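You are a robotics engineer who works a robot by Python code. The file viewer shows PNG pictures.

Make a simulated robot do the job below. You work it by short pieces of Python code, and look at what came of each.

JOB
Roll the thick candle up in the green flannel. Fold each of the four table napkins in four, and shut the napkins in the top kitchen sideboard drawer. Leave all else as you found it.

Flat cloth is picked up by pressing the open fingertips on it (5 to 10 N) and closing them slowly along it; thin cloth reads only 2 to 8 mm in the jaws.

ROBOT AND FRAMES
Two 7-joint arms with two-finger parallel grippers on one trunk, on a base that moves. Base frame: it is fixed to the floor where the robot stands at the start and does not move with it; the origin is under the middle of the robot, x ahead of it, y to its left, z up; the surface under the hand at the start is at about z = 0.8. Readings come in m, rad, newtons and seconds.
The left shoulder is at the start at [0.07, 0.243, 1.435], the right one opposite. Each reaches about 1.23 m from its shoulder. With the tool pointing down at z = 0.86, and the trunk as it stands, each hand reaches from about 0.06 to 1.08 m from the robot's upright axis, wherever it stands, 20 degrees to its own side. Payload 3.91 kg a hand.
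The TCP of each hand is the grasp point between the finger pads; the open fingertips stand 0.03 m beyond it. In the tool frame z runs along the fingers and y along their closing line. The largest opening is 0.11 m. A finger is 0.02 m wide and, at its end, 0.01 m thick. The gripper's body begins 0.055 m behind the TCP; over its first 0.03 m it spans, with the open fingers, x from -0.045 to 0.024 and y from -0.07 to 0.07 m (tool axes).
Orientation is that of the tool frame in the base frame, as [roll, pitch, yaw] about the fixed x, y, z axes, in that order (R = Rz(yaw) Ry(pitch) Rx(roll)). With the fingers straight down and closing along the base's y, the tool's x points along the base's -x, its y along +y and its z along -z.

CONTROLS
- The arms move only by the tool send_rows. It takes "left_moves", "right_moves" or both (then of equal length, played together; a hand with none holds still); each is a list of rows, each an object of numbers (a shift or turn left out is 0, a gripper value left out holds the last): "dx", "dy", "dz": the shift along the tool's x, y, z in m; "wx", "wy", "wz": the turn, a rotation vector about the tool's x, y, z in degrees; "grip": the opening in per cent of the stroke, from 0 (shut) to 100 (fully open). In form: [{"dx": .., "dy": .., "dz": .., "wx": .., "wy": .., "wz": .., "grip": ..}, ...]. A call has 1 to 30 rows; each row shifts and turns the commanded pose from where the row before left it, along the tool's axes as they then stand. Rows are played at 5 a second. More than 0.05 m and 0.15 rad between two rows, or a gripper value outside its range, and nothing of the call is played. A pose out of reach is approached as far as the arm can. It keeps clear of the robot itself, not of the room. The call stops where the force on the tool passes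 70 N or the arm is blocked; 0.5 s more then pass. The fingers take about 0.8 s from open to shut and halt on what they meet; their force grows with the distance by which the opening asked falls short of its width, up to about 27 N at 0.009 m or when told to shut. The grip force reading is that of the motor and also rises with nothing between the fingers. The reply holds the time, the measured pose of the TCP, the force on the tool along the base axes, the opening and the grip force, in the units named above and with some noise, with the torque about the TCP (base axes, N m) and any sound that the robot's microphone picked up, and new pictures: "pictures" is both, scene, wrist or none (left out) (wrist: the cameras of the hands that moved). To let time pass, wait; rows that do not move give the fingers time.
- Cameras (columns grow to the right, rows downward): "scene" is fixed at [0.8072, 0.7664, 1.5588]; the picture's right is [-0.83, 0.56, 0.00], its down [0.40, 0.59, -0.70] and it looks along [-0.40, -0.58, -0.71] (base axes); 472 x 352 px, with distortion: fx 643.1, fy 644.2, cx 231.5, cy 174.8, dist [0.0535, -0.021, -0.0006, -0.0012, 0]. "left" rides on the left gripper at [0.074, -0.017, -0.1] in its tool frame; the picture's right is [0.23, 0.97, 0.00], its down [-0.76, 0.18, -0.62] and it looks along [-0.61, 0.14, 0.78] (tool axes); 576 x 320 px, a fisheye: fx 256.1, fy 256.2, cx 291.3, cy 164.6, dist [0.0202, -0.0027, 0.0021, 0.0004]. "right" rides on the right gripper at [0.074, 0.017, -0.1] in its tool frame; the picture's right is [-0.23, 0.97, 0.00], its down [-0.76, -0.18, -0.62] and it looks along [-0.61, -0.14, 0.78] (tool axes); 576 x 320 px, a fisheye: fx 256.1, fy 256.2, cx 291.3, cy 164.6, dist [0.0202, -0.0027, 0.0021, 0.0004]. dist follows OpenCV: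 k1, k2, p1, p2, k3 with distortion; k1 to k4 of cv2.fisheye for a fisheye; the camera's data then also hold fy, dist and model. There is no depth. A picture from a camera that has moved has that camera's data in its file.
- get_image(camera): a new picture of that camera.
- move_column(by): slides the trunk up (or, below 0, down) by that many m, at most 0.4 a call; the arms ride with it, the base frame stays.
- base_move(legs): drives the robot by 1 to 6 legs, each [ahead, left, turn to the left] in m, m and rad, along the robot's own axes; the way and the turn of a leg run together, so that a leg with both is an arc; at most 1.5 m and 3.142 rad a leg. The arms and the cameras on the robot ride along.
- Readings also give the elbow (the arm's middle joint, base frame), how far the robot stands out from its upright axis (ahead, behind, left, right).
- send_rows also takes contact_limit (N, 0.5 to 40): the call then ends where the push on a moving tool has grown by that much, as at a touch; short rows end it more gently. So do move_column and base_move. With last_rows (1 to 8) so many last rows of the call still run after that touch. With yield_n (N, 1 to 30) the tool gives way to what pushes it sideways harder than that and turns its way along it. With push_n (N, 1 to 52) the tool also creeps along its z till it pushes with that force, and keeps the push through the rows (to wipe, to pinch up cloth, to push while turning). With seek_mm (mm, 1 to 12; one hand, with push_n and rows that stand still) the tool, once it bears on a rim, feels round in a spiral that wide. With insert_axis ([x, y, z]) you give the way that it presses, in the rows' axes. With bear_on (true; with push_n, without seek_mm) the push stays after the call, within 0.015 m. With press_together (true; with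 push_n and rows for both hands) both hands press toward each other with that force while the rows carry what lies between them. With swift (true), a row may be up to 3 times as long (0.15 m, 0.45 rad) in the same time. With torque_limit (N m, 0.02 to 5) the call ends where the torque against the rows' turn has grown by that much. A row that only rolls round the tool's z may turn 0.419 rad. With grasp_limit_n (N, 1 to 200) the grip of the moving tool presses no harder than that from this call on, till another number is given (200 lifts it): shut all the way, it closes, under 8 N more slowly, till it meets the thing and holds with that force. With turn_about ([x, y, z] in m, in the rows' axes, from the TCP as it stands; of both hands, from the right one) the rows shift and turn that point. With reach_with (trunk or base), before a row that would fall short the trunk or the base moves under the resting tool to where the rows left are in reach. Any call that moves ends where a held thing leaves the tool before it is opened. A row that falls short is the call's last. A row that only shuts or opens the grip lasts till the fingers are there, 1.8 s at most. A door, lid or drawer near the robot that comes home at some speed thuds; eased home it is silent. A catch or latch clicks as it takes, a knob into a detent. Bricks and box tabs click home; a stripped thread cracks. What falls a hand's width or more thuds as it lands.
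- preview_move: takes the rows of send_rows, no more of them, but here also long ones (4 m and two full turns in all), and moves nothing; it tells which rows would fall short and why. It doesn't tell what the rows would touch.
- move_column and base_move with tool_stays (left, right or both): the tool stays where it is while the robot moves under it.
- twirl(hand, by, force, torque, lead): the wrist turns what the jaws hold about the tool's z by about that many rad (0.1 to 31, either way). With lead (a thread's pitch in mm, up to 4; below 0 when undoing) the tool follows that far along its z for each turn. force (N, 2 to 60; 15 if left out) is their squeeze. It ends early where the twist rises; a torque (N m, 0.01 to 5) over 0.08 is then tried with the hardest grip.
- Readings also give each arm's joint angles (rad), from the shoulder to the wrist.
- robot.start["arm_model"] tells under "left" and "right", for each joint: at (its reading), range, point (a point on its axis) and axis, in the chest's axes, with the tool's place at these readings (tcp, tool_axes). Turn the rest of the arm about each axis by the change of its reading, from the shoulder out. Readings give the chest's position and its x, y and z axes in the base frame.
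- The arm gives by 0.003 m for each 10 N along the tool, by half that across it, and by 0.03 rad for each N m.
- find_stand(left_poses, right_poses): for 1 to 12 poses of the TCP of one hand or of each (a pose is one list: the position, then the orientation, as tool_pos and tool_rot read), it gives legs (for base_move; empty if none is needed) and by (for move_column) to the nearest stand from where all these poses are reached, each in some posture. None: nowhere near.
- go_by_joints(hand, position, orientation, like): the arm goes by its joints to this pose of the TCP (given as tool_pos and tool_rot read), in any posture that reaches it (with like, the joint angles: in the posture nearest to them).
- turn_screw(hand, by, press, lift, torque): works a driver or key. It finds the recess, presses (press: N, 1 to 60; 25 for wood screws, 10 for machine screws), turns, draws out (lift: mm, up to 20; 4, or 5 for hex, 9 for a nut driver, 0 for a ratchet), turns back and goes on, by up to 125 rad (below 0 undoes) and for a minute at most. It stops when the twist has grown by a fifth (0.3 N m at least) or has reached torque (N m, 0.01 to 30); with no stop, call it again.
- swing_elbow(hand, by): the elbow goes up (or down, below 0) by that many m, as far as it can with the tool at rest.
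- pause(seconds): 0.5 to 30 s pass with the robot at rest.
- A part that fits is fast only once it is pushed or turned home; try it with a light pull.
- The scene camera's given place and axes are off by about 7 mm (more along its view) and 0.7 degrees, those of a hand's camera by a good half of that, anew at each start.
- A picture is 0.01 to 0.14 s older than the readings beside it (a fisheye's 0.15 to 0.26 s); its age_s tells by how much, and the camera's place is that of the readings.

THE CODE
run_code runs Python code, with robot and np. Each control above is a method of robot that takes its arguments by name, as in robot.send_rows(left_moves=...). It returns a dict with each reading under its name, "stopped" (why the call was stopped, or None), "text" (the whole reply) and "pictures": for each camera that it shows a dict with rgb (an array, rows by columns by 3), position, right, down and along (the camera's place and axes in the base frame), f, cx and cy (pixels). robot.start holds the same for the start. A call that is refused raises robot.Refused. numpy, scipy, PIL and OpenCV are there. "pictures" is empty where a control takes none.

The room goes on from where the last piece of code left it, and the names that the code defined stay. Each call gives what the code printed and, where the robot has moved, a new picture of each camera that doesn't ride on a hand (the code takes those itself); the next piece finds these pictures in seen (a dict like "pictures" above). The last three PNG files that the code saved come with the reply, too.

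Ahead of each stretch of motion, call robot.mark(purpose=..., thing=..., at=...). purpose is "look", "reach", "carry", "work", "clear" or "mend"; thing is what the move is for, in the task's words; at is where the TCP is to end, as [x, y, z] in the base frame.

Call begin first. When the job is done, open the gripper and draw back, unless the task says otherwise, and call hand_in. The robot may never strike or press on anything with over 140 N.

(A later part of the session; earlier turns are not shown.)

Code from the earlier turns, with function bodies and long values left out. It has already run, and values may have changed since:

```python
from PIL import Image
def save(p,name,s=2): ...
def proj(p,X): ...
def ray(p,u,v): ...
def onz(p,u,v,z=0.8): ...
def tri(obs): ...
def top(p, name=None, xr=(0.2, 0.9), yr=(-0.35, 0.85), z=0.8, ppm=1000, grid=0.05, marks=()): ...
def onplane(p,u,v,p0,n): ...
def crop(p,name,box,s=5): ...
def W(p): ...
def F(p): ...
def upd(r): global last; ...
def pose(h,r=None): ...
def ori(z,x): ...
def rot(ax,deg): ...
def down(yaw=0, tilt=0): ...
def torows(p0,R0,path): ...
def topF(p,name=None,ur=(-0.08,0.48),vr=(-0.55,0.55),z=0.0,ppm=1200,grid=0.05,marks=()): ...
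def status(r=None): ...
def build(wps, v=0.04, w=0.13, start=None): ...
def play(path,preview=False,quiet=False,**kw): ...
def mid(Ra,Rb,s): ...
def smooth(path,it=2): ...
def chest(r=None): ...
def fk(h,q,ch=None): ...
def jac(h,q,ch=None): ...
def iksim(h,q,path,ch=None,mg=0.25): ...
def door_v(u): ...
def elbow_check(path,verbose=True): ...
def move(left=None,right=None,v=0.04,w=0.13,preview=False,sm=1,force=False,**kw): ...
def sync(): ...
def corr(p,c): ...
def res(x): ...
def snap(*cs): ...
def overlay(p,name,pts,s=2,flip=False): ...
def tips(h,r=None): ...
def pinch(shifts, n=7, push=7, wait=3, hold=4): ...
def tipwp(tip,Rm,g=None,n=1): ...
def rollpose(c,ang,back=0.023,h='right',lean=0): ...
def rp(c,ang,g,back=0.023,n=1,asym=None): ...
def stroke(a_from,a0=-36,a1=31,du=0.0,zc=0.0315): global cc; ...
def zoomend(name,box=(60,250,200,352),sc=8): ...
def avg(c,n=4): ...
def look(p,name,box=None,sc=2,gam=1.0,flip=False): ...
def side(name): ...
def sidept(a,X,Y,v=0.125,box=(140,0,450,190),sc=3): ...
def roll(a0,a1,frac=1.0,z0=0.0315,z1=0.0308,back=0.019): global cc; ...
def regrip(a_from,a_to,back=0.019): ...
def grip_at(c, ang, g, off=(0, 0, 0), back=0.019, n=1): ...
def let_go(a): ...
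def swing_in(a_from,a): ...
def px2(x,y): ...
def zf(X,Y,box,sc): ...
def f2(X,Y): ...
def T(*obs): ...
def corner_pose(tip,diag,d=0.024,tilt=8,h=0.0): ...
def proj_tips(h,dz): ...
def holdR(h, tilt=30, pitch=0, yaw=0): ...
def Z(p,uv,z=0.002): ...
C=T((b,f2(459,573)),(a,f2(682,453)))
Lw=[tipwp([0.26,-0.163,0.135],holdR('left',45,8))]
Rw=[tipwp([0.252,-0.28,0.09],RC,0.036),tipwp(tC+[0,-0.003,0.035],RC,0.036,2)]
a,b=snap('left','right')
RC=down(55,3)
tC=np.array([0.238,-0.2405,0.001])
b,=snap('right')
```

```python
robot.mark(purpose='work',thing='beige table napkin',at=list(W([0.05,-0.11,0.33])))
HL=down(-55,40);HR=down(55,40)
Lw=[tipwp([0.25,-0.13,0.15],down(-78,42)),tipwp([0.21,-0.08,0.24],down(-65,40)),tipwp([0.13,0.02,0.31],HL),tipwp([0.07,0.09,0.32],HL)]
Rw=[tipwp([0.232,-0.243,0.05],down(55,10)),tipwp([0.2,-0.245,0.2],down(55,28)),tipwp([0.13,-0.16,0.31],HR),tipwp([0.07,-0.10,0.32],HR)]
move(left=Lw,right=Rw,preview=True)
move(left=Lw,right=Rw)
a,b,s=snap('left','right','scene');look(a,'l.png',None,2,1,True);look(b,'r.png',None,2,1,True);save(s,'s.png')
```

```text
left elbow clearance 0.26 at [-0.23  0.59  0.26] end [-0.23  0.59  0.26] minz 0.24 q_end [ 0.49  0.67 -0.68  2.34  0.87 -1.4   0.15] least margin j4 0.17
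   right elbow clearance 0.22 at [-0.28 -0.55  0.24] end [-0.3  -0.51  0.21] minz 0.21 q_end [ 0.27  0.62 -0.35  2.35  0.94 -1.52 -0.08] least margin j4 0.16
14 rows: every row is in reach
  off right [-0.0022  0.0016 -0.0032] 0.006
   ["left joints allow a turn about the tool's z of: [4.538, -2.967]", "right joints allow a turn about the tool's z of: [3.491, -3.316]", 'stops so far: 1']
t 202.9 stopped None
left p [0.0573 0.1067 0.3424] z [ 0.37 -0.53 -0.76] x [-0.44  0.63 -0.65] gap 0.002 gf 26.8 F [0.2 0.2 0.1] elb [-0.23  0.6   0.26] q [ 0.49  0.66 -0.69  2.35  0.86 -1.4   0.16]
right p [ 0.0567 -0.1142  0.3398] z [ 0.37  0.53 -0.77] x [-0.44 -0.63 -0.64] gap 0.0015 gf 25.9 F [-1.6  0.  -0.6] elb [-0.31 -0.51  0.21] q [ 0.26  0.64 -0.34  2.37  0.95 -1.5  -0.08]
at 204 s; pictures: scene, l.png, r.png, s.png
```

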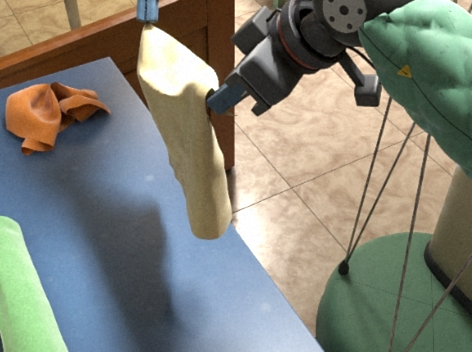

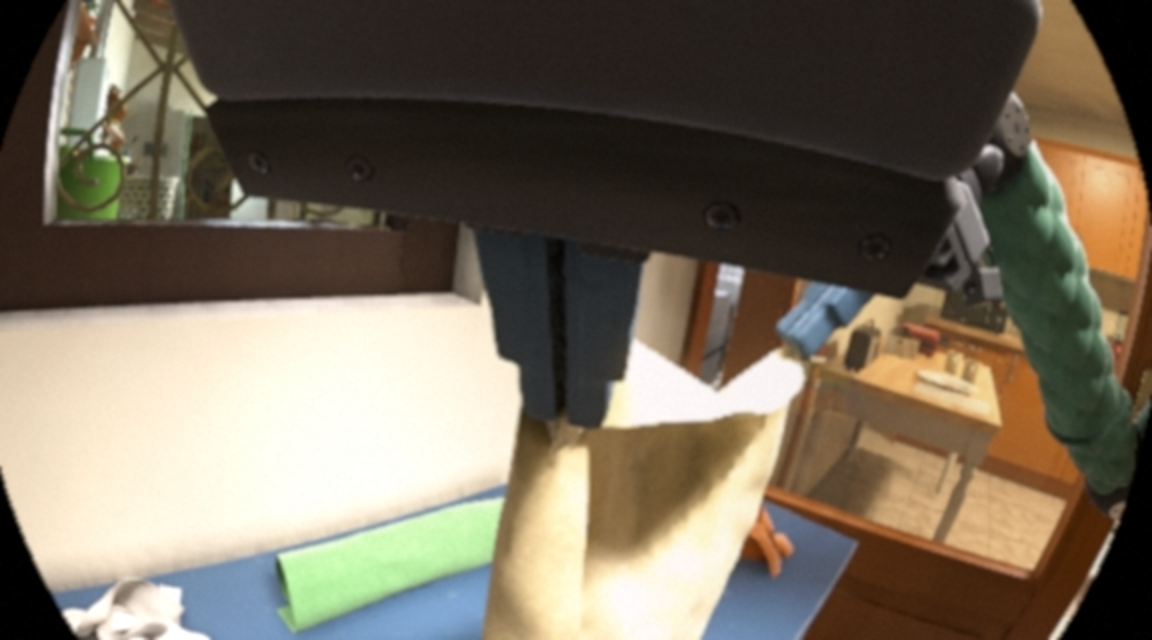

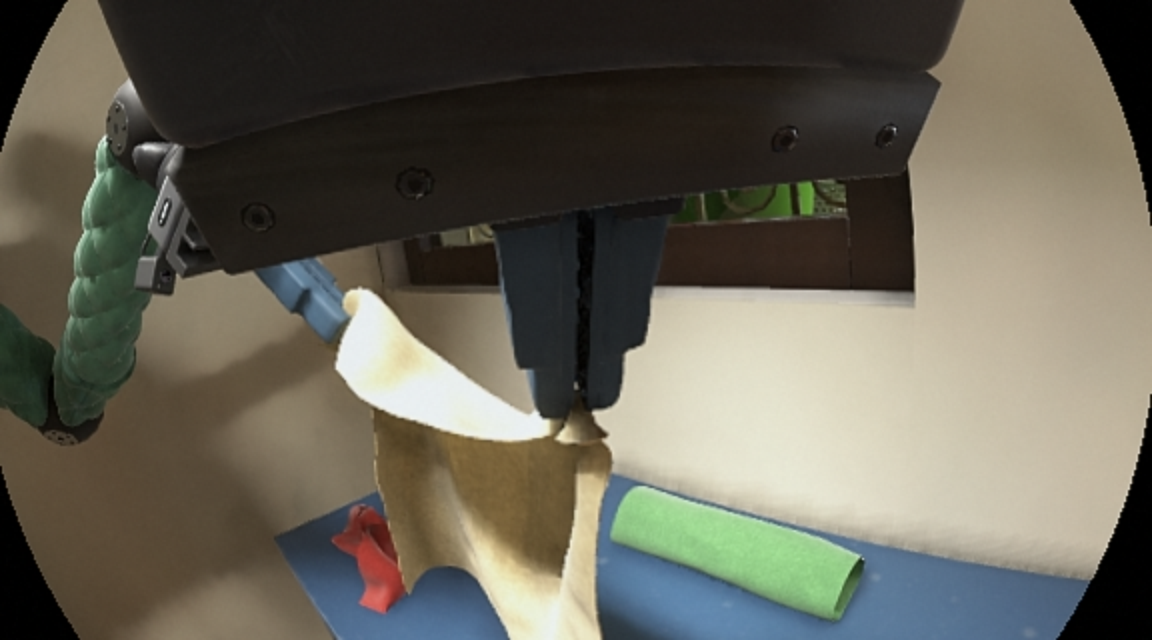

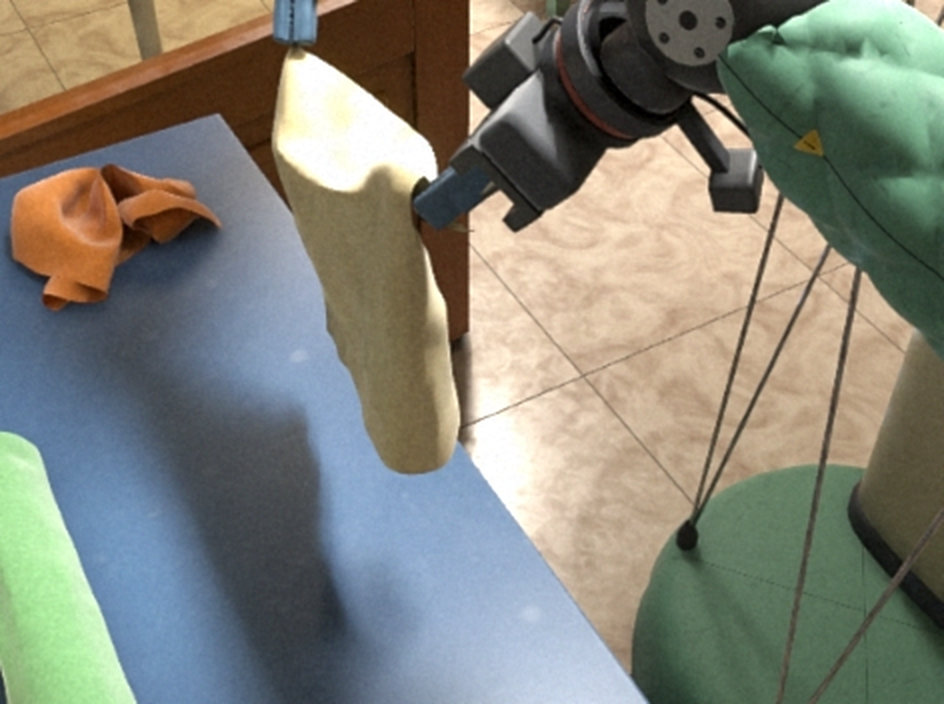

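```python
def tip(h): 
    p,Rm=pose(h);return p+0.03*Rm[:,2]
r=move(left=[tipwp([0.07,0.125,0.32],HL,None,8)],right=[tipwp([0.07,-0.135,0.32],HR,None,8)],sm=0,contact_limit=2)
print(tip('left'),tip('right'),np.linalg.norm(tip('left')-tip('right')))
a,b,s=snap('left','right','scene');look(a,'l.png',None,2,1,True);look(b,'r.png',None,2,1,True);save(s,'s.png')
```

```text
off left [-0.0006 -0.0227 -0.001 ] 0.003
  off right [-0.0009  0.0229 -0.0028] 0.005
STOPPED stopped in row 5 (left hand): the force on the tool changed by as much as was asked; the commanded pose now lies on the row's line, as far along as the tool got
   ["left joints allow a turn about the tool's z of: [4.538, -3.142]", "right joints allow a turn about the tool's z of: [3.491, -3.142]", 'stops so far: 1', "stopped in row 5 (left hand): the force on the tool changed by as much as was asked; the commanded pose now lies on the row's line, as far along as the tool got"]
t 206.4 stopped stopped in row 5 (left hand): the force on the tool changed by as much as was asked; the commanded pose now lies on the row's line, as far along as the tool got
left p [0.0583 0.1181 0.342 ] z [ 0.37 -0.53 -0.76] x [-0.44  0.63 -0.64] gap 0.002 gf 27.4 F [ 0.4 -1.1  0.2] elb [-0.24  0.61  0.26] q [ 0.48  0.69 -0.67  2.36  0.87 -1.39  0.16]
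right p [ 0.058  -0.1279  0.3402] z [ 0.37  0.53 -0.77] x [-0.44 -0.63 -0.64] gap 0.0015 gf 25.8 F [-1.6  0.8 -0.1] elb [-0.32 -0.52  0.22] q [ 0.24  0.66 -0.32  2.37  0.97 -1.49 -0.1 ]
[0.0694 0.1023 0.3191] [ 0.069  -0.1121  0.3172] 0.2143884471813606
at 207 s; pictures: scene, l.png, r.png, s.png
```

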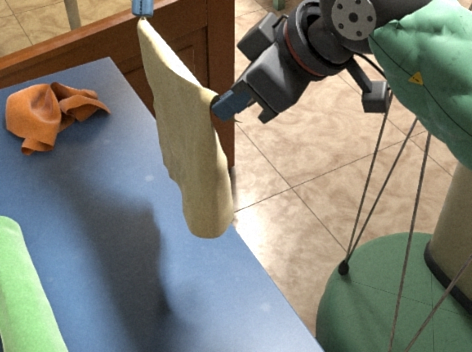

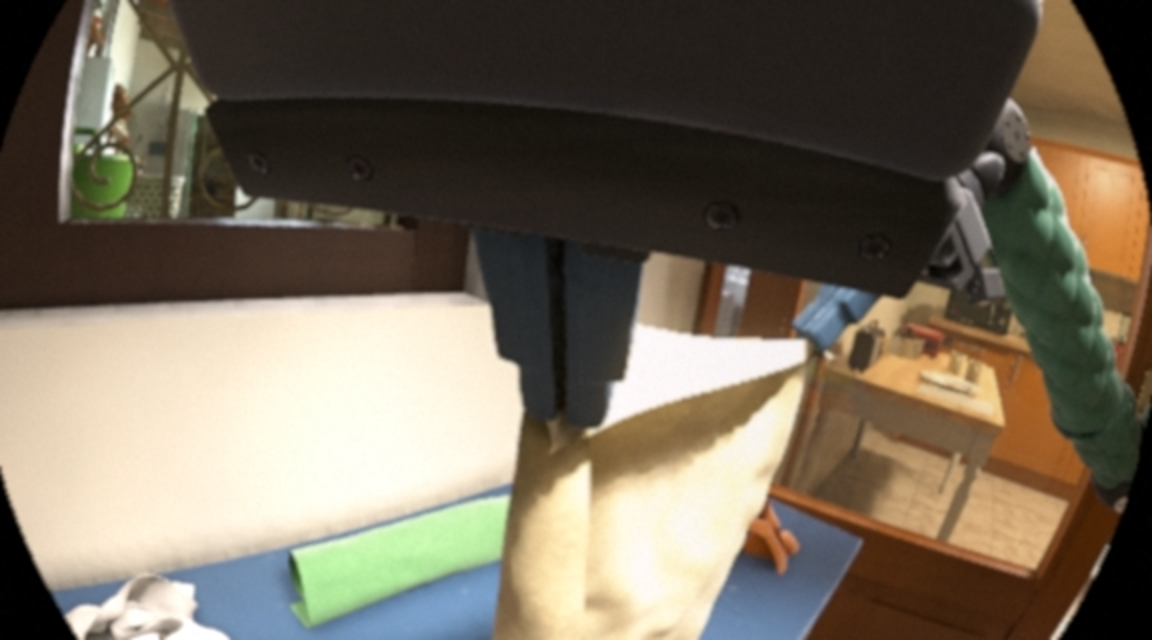

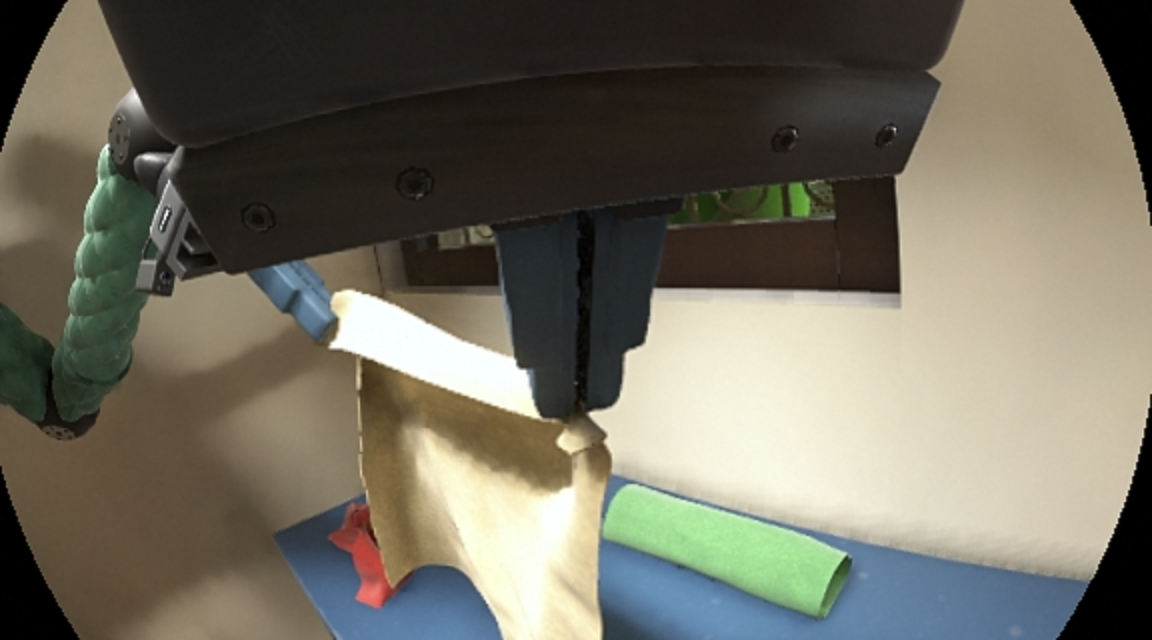

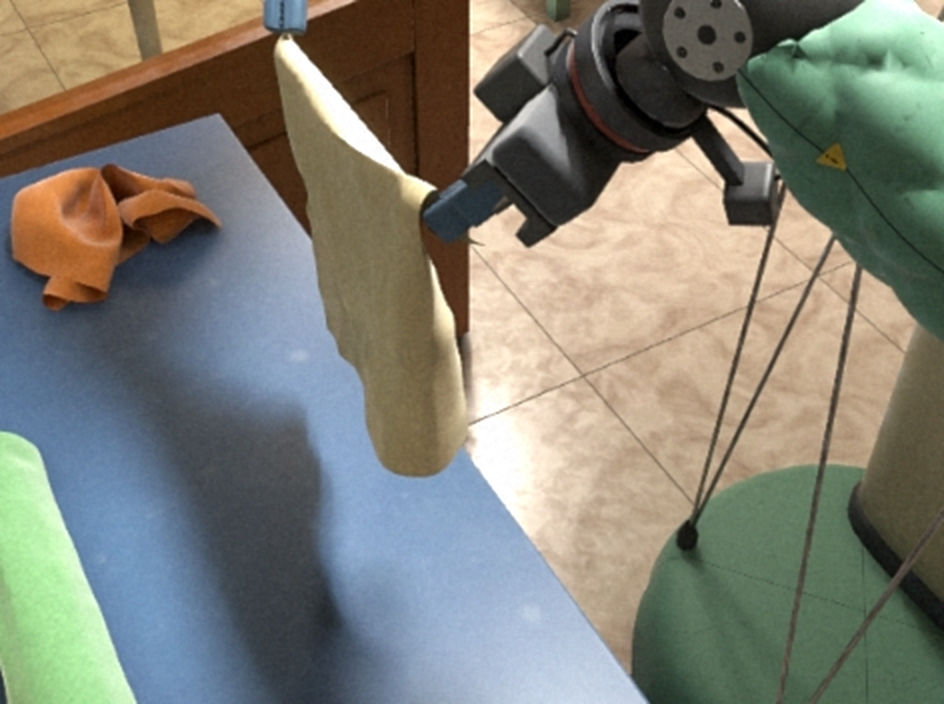

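```python
def both(seq,half,vc=-0.005,yl=-55,yr=55,g=None):
    Lw=[tipwp([u,vc+half,z],down(yl,t),g,n) for u,z,t,n in seq]
    Rw=[tipwp([u,vc-half,z],down(yr,t),g,n) for u,z,t,n in seq]
    return dict(left=Lw,right=Rw)
seq=[(0.0,0.28,32,2),(-0.03,0.21,28,2),(-0.025,0.13,25,3),(0.04,0.085,25,3),(0.13,0.06,25,3),(0.21,0.05,25,3)]
wp=both(seq,0.106)
move(**wp,preview=True)
move(**wp)
a,b,s=snap('left','right','scene');look(a,'l.png',None,2,1,True);look(b,'r.png',None,2,1,True);save(s,'s.png')
```

```text
left elbow clearance 0.24 at [-0.29  0.61  0.24] end [-0.2   0.53  0.23] minz 0.22 q_end [ 0.52  0.53 -0.87  1.72  0.79 -1.23 -0.14] least margin j4 0.10
   right elbow clearance 0.24 at [-0.35 -0.54  0.22] end [-0.27 -0.45  0.19] minz 0.18 q_end [ 0.34  0.5  -0.57  1.74  0.76 -1.35 -0.37] least margin j4 0.08
16 rows: every row is in reach
   ["left joints allow a turn about the tool's z of: [4.014, -3.142]", "right joints allow a turn about the tool's z of: [2.793, -2.967]", 'stops so far: 1']
t 210.7 stopped None
left p [0.2029 0.1112 0.0767] z [ 0.24 -0.35 -0.91] x [-0.52  0.74 -0.42] gap 0.002 gf 27.0 F [ 0.  -1.5 -0.1] elb [-0.2   0.53  0.23] q [ 0.52  0.53 -0.88  1.75  0.78 -1.24 -0.13]
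right p [ 0.204  -0.1222  0.0776] z [ 0.24  0.34 -0.91] x [-0.52 -0.74 -0.42] gap 0.0015 gf 26.0 F [-1.3  1.7 -0.2] elb [-0.27 -0.45  0.19] q [ 0.33  0.52 -0.56  1.77  0.76 -1.35 -0.36]
at 211 s; pictures: scene, l.png, r.png, s.png
```

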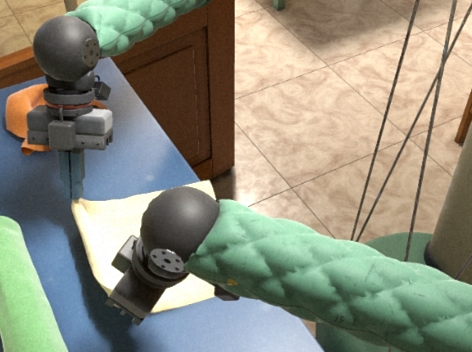

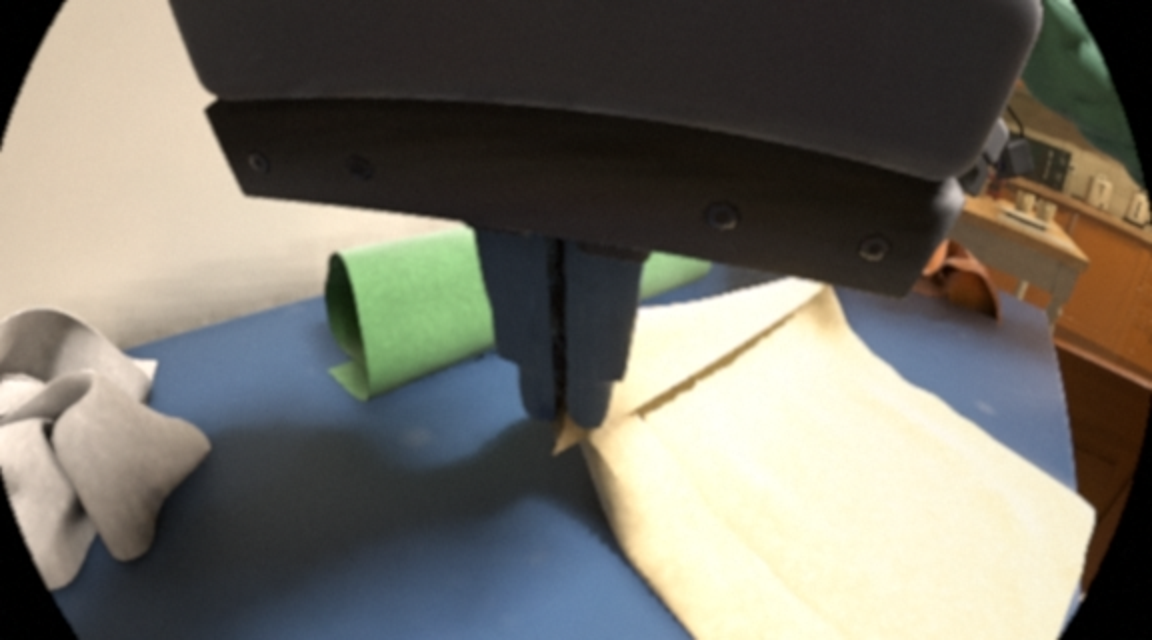

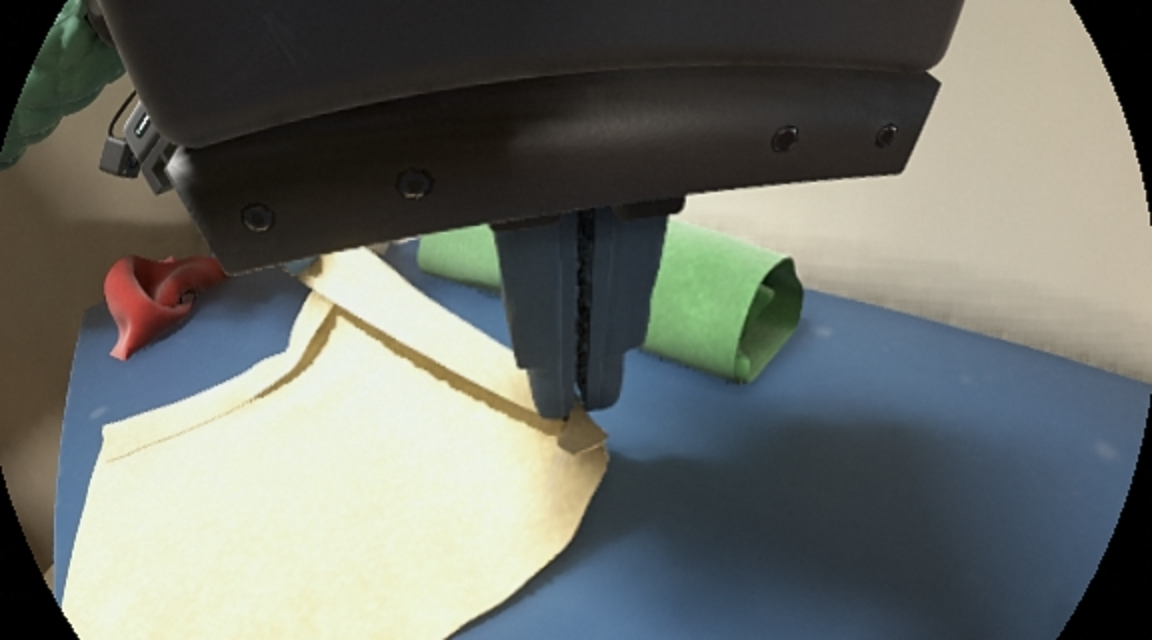

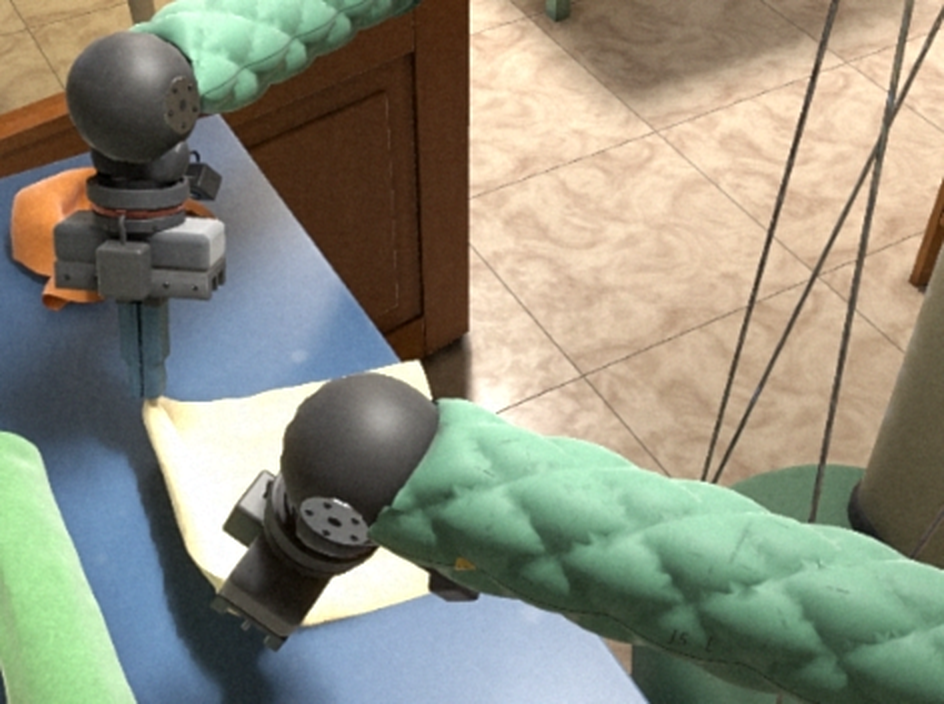

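```python
def tops(ps,name,gam=1.6,**kw):
    ims=[]
    for i,p in enumerate(ps):
        q=dict(p);q['rgb']=(255*(p['rgb']/255)**gam).astype(np.uint8);topF(q,'/tmp/_t.png',**kw);ims.append(np.array(Image.open('/tmp/_t.png')))
    Image.fromarray(np.hstack(ims)).save(name)
tops([a,b],'t.png',ur=(-0.05,0.28),vr=(-0.17,0.17),ppm=2000,grid=0.02)
tops([s],'t2.png',ur=(-0.05,0.28),vr=(-0.17,0.17),ppm=2000,grid=0.02)
```

```text
at 211 s; pictures: t.png, _t.png, t2.png
```

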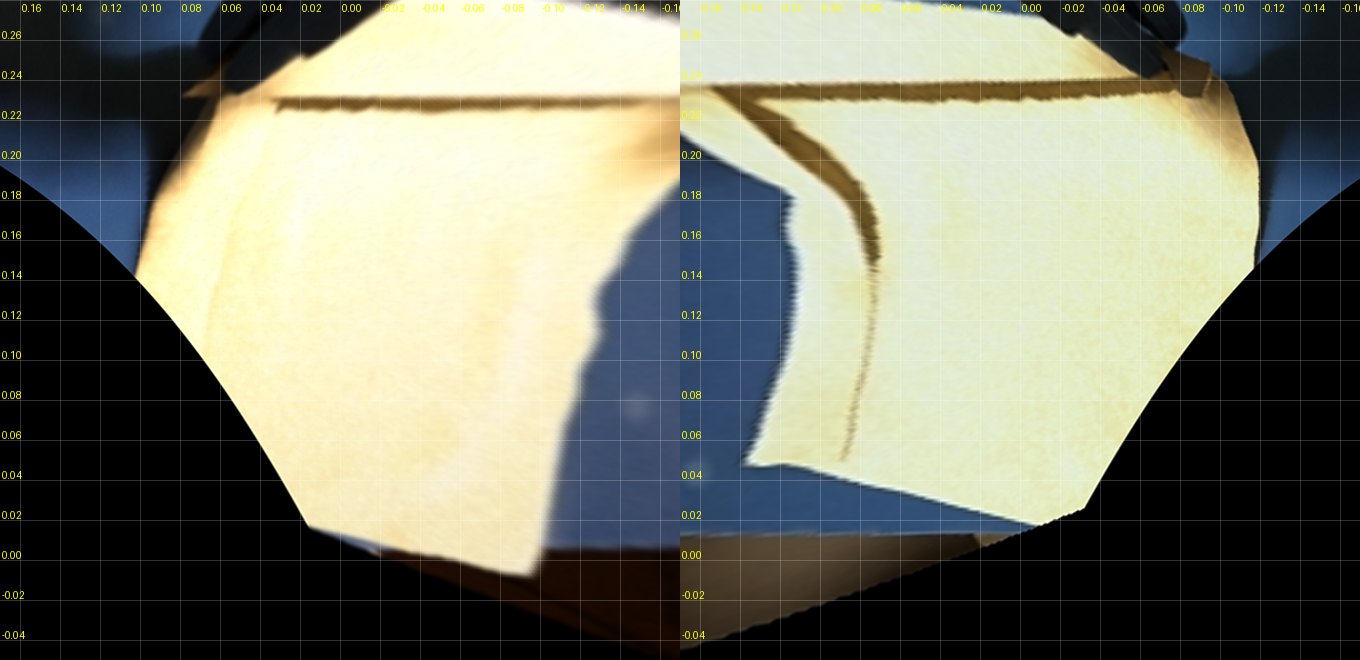

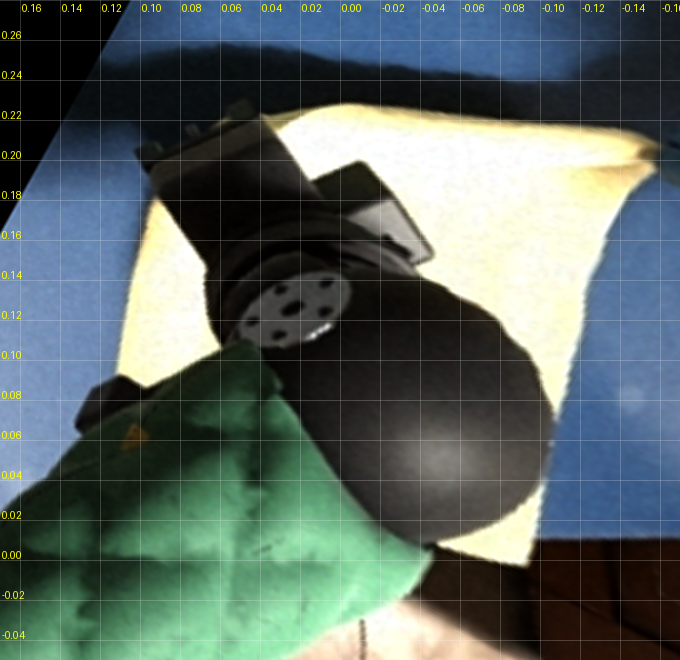

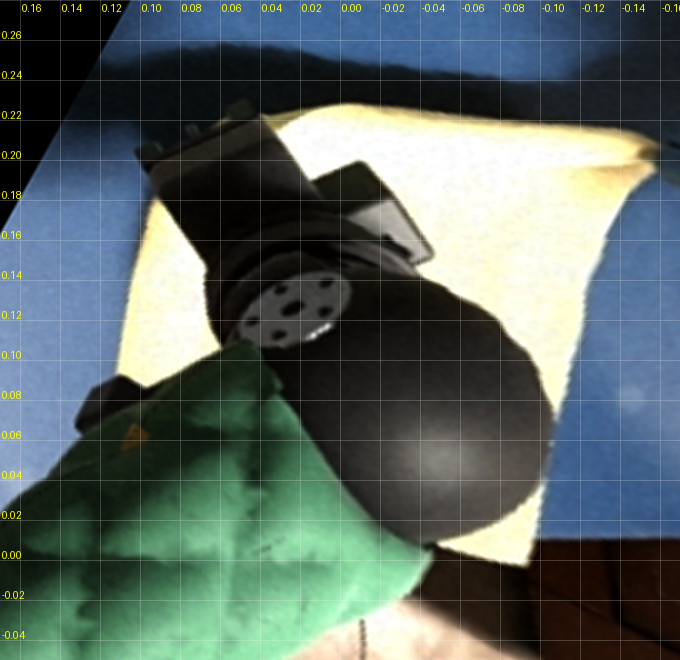

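```python
def HO(h,yaw=50,tilt=0,pitch=0):
    return rot([0,1,0],-pitch)@down(-yaw if h=='left' else yaw,tilt)
def both(seq,half,vc=-0.005,yaw=50,g=None):
    # seq: (u, z, pitch, rows); pitch<0 points the fingers toward the robot
    return dict(left=[tipwp([u,vc+half,z],HO('left',yaw,0,t),g,n) for u,z,t,n in seq],right=[tipwp([u,vc-half,z],HO('right',yaw,0,t),g,n) for u,z,t,n in seq])
robot.mark(purpose='mend',thing='beige table napkin',at=list(W([-0.03,-0.1,0.22])))
wp=both([(0.15,0.14,5,2),(0.06,0.22,0,2),(-0.02,0.22,0,2),(-0.04,0.17,-5,2)],0.105,vc=0.02)
move(**wp,preview=True)
```

```text
left elbow clearance 0.24 at [-0.13  0.61  0.35] end [-0.14  0.61  0.34] minz 0.24 q_end [ 0.8   0.72 -1.28  2.23  1.06 -1.72  0.52] least margin j6 0.25
   right elbow clearance 0.18 at [-0.15 -0.56  0.36] end [-0.17 -0.56  0.34] minz 0.19 q_end [ 0.76  0.78 -1.23  2.26  1.06 -1.72  0.47] least margin j6 0.21
11 rows: every row is in reach
at 211 s; pictures: scene
```

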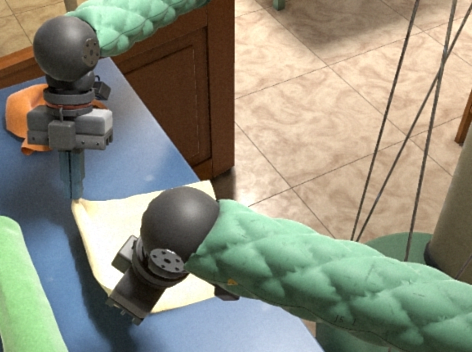

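```python
move(**wp)
a,b,s=snap('left','right','scene');look(a,'l.png',None,2,1.3,True);look(b,'r.png',None,2,1.3,True);save(s,'s.png')
```

```text
["left joints allow a turn about the tool's z of: [3.665, -2.618]", "right joints allow a turn about the tool's z of: [2.618, -3.665]", 'stops so far: 1']
t 214.3 stopped None
left p [-0.0365  0.124   0.2   ] z [-0.08  0.   -1.  ] x [-0.64  0.76  0.05] gap 0.002 gf 27.0 F [-0.6 -1.3  0. ] elb [-0.15  0.61  0.33] q [ 0.77  0.7  -1.25  2.25  1.03 -1.76  0.53]
right p [-0.0368 -0.0852  0.1992] z [-0.08 -0.   -1.  ] x [-0.64 -0.76  0.05] gap 0.0015 gf 26.1 F [-0.2  1.5  0. ] elb [-0.19 -0.56  0.33] q [ 0.68  0.77 -1.15  2.27  1.02 -1.77  0.45]
at 216 s; pictures: scene, l.png, r.png, s.png
```

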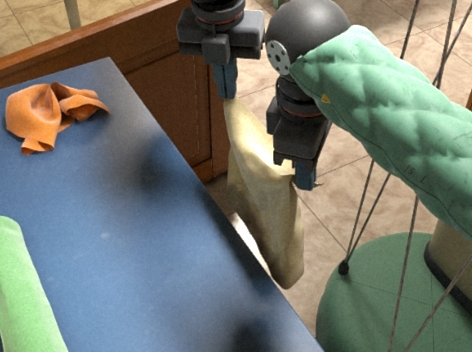

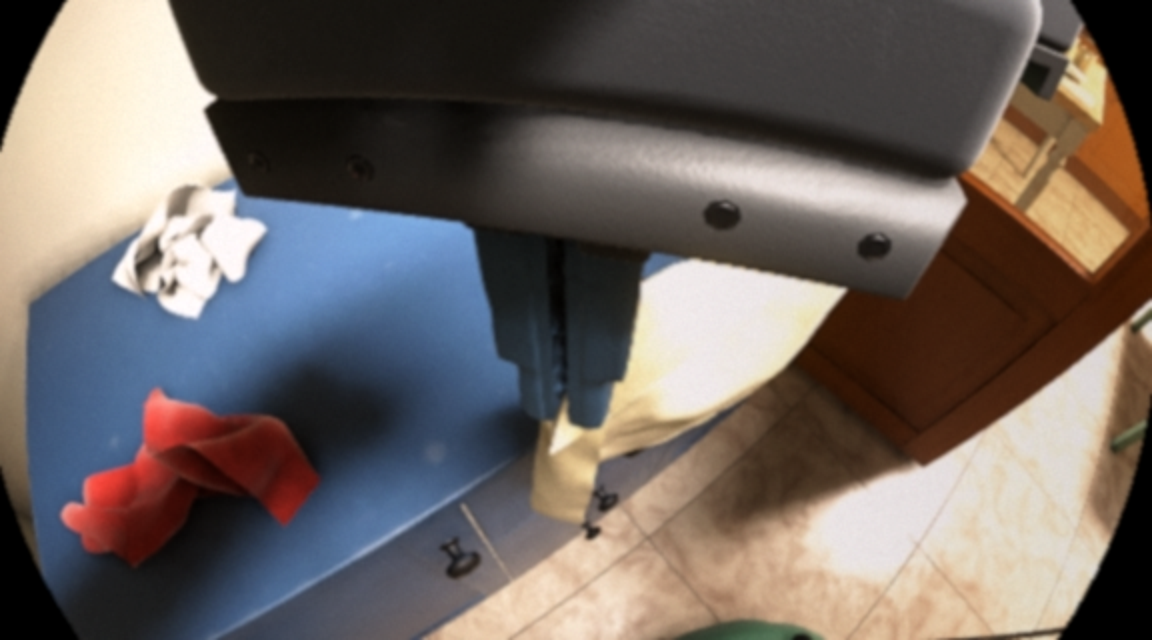

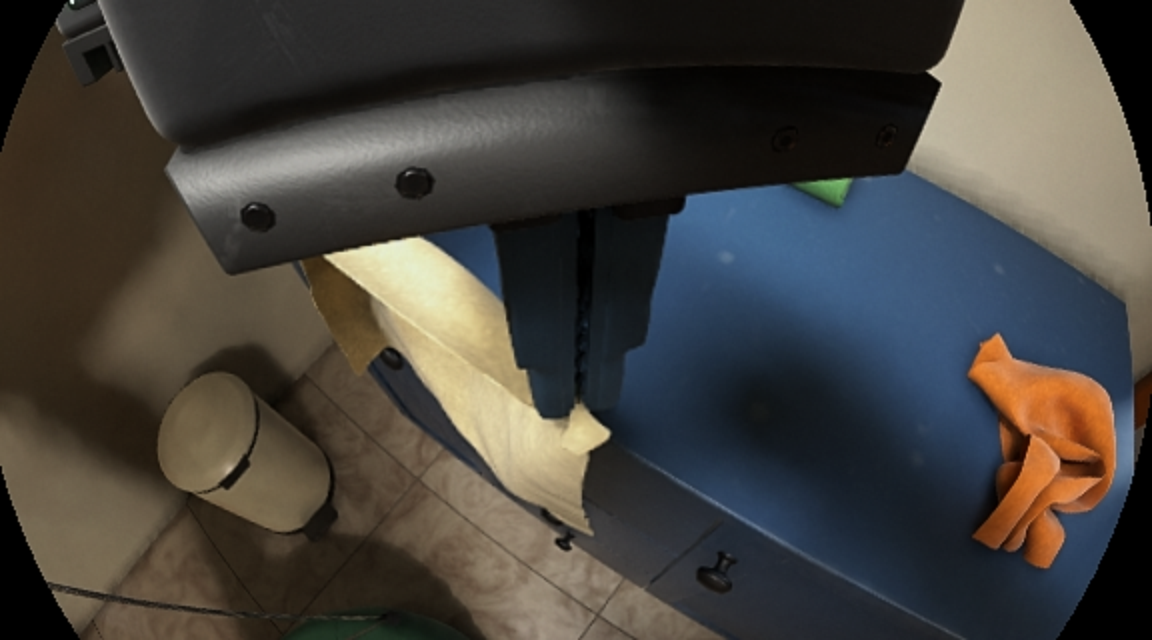

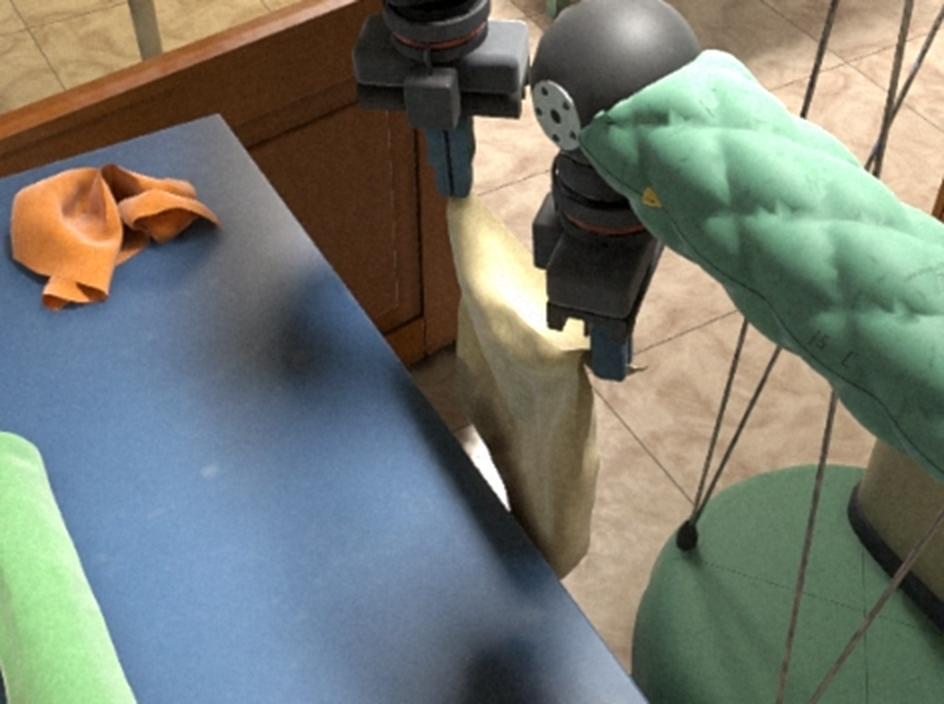

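```python
Lw=[tipwp([-0.04,0.125,0.16],HO('left',0,0,-28))];Rw=[tipwp([-0.04,-0.085,0.16],HO('right',45,0,-25))]
move(left=Lw,right=Rw,preview=True)
move(left=Lw,right=Rw)
a,b,s=snap('left','right','scene');look(a,'l.png',None,2,1.3,True);look(b,'r.png',None,2,1.3,True);save(s,'s.png')
```

```text
left elbow clearance 0.25 at [-0.14  0.6   0.34] end [-0.12  0.59  0.35] minz 0.34 q_end [ 0.85  0.68 -1.3   2.03  1.46 -1.76  1.31] least margin j6 0.25
   right elbow clearance 0.19 at [-0.17 -0.56  0.33] end [-0.14 -0.55  0.35] minz 0.33 q_end [ 0.83  0.75 -1.27  2.08  1.41 -1.76  0.5 ] least margin j6 0.25
8 rows: every row is in reach
   ["left joints allow a turn about the tool's z of: [4.189, -1.571]", "right joints allow a turn about the tool's z of: [2.443, -3.491]", 'stops so far: 1']
t 219.3 stopped None
left p [-0.0259  0.1246  0.1867] z [-0.48  0.   -0.88] x [-0.88 -0.    0.48] gap 0.002 gf 27.0 F [-0.9 -4.6  0.7] elb [-0.12  0.59  0.35] q [ 0.85  0.67 -1.3   2.05  1.46 -1.77  1.34]
right p [-0.0264 -0.0845  0.1878] z [-0.43  0.   -0.9 ] x [-0.64 -0.71  0.3 ] gap 0.0015 gf 26.6 F [ 0.9  5.3 -0.1] elb [-0.15 -0.54  0.35] q [ 0.79  0.75 -1.23  2.1   1.4  -1.78  0.5 ]
at 220 s; pictures: scene, l.png, r.png, s.png
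```

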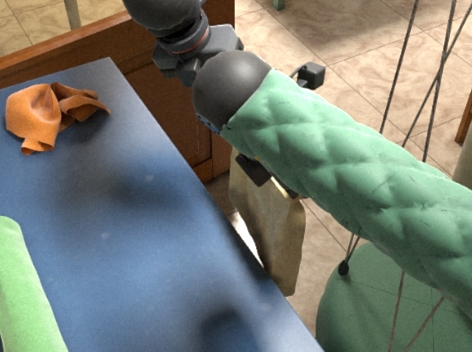

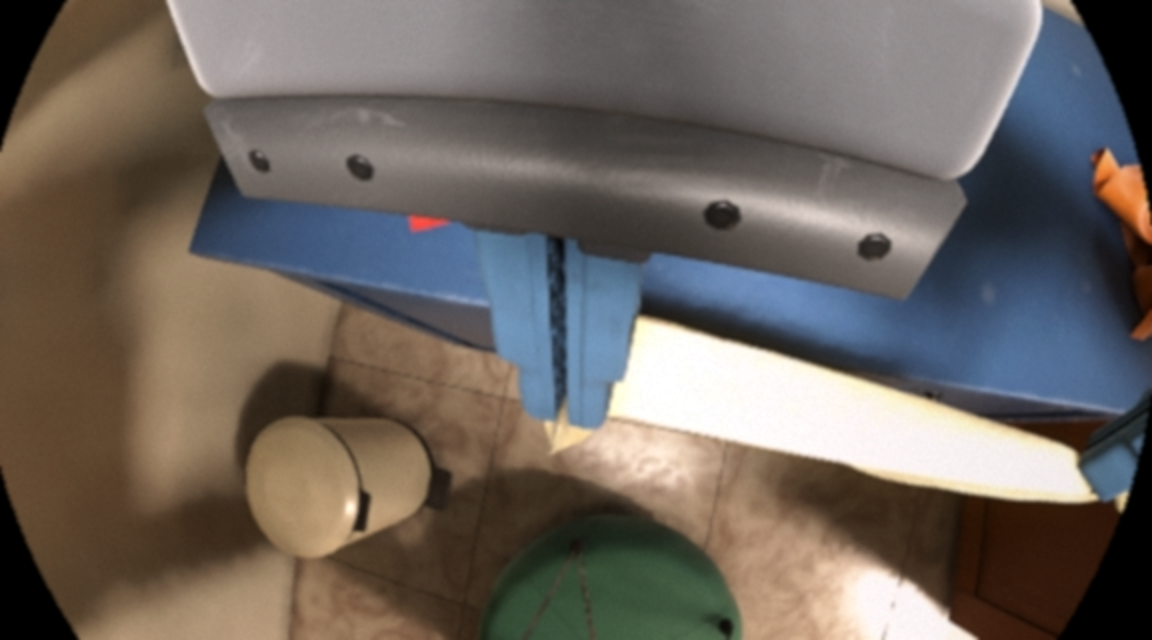

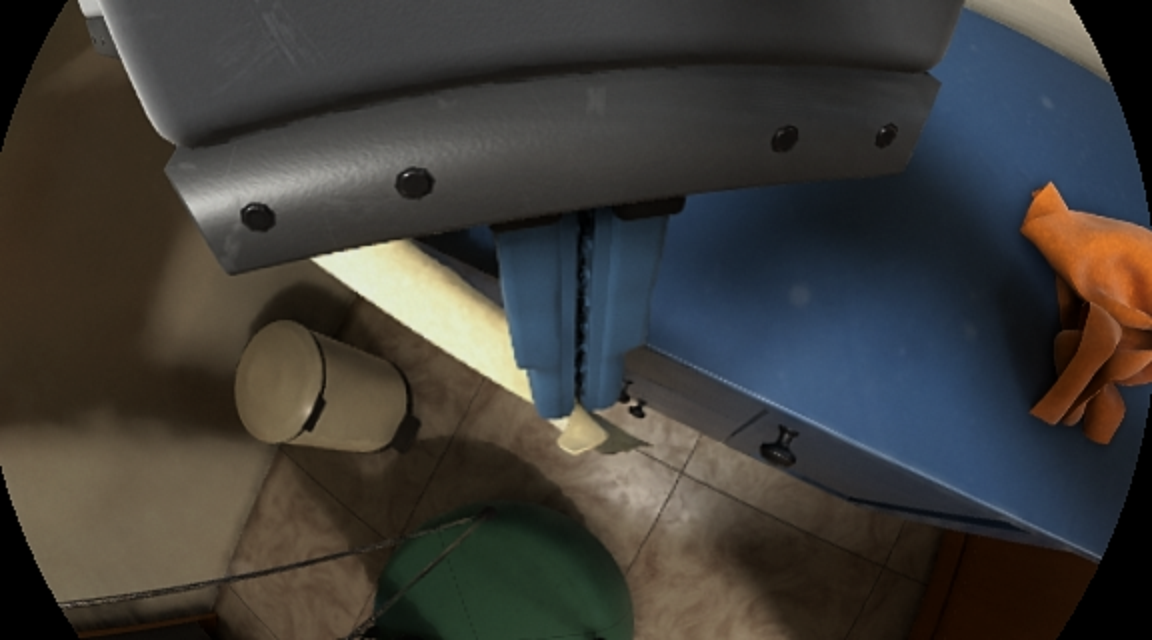

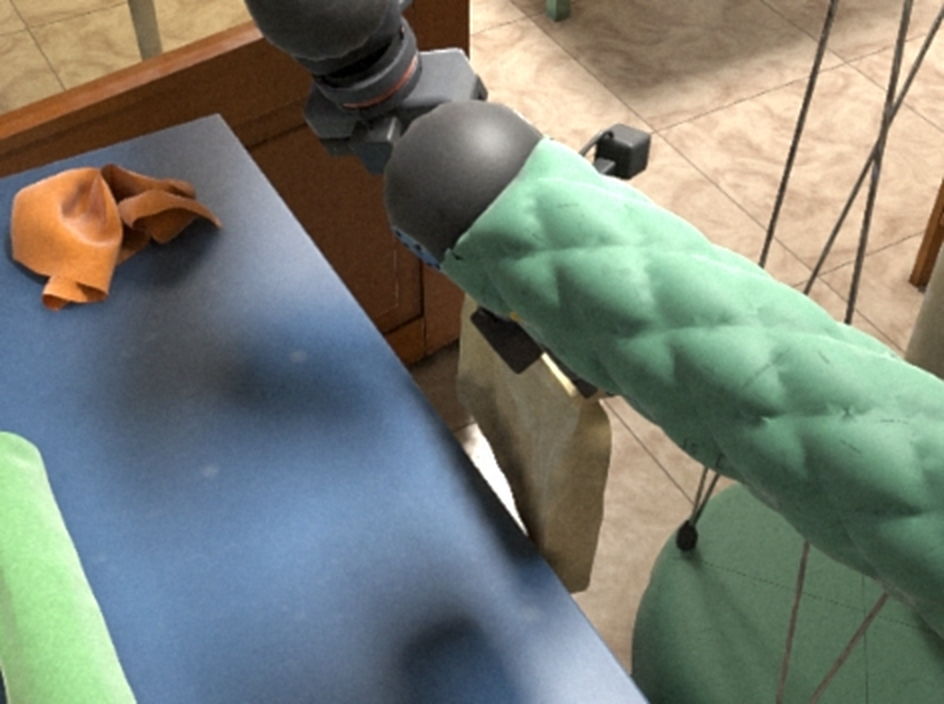

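```python
robot.mark(purpose='work',thing='beige table napkin',at=list(W([0.22,-0.085,0.11])))
def both2(seq,vl,vr,yl,yr):
    return dict(left=[tipwp([u,vl,z],HO('left',yl,0,t),None,n) for u,z,t,n in seq],right=[tipwp([u,vr,z],HO('right',yr,0,t),None,n) for u,z,t,n in seq])
wp=both2([(-0.03,0.07,-26,3),(0.03,0.045,-25,3),(0.12,0.05,-25,3),(0.2,0.07,-22,3)],0.1225,-0.083,0,45)
move(**wp,preview=True)
move(**wp)
a,b,s=snap('left','right','scene');look(a,'l.png',None,2,1.3,True);look(b,'r.png',None,2,1.3,True)
tops([a,b],'t.png',ur=(-0.05,0.28),vr=(-0.15,0.19),ppm=2000,grid=0.02)
```

```text
left elbow clearance 0.26 at [-0.12  0.59  0.34] end [-0.05  0.49  0.35] minz 0.32 q_end [ 0.95  0.47 -1.31  1.42  1.34 -1.69  0.91] least margin j6 0.27
   right elbow clearance 0.20 at [-0.15 -0.54  0.33] end [-0.06 -0.44  0.34] minz 0.31 q_end [ 0.92  0.51 -1.25  1.44  1.31 -1.72  0.09] least margin j6 0.25
12 rows: every row is in reach
   ["left joints allow a turn about the tool's z of: [3.84, -2.269]", "right joints allow a turn about the tool's z of: [2.967, -2.967]", 'stops so far: 1']
t 222.5 stopped None
left p [0.2127 0.1226 0.0985] z [-0.37 -0.01 -0.93] x [-0.93  0.    0.37] gap 0.002 gf 27.0 F [-0.9 -2.5  0.6] elb [-0.05  0.5   0.35] q [ 0.95  0.48 -1.3   1.45  1.34 -1.69  0.93]
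right p [ 0.2116 -0.0831  0.0967] z [-0.37 -0.   -0.93] x [-0.66 -0.71  0.27] gap 0.0015 gf 26.5 F [0.5 2.6 0.1] elb [-0.07 -0.44  0.35] q [ 0.91  0.53 -1.24  1.48  1.3  -1.72  0.1 ]
at 223 s; pictures: scene, r.png, _t.png, t.png
```

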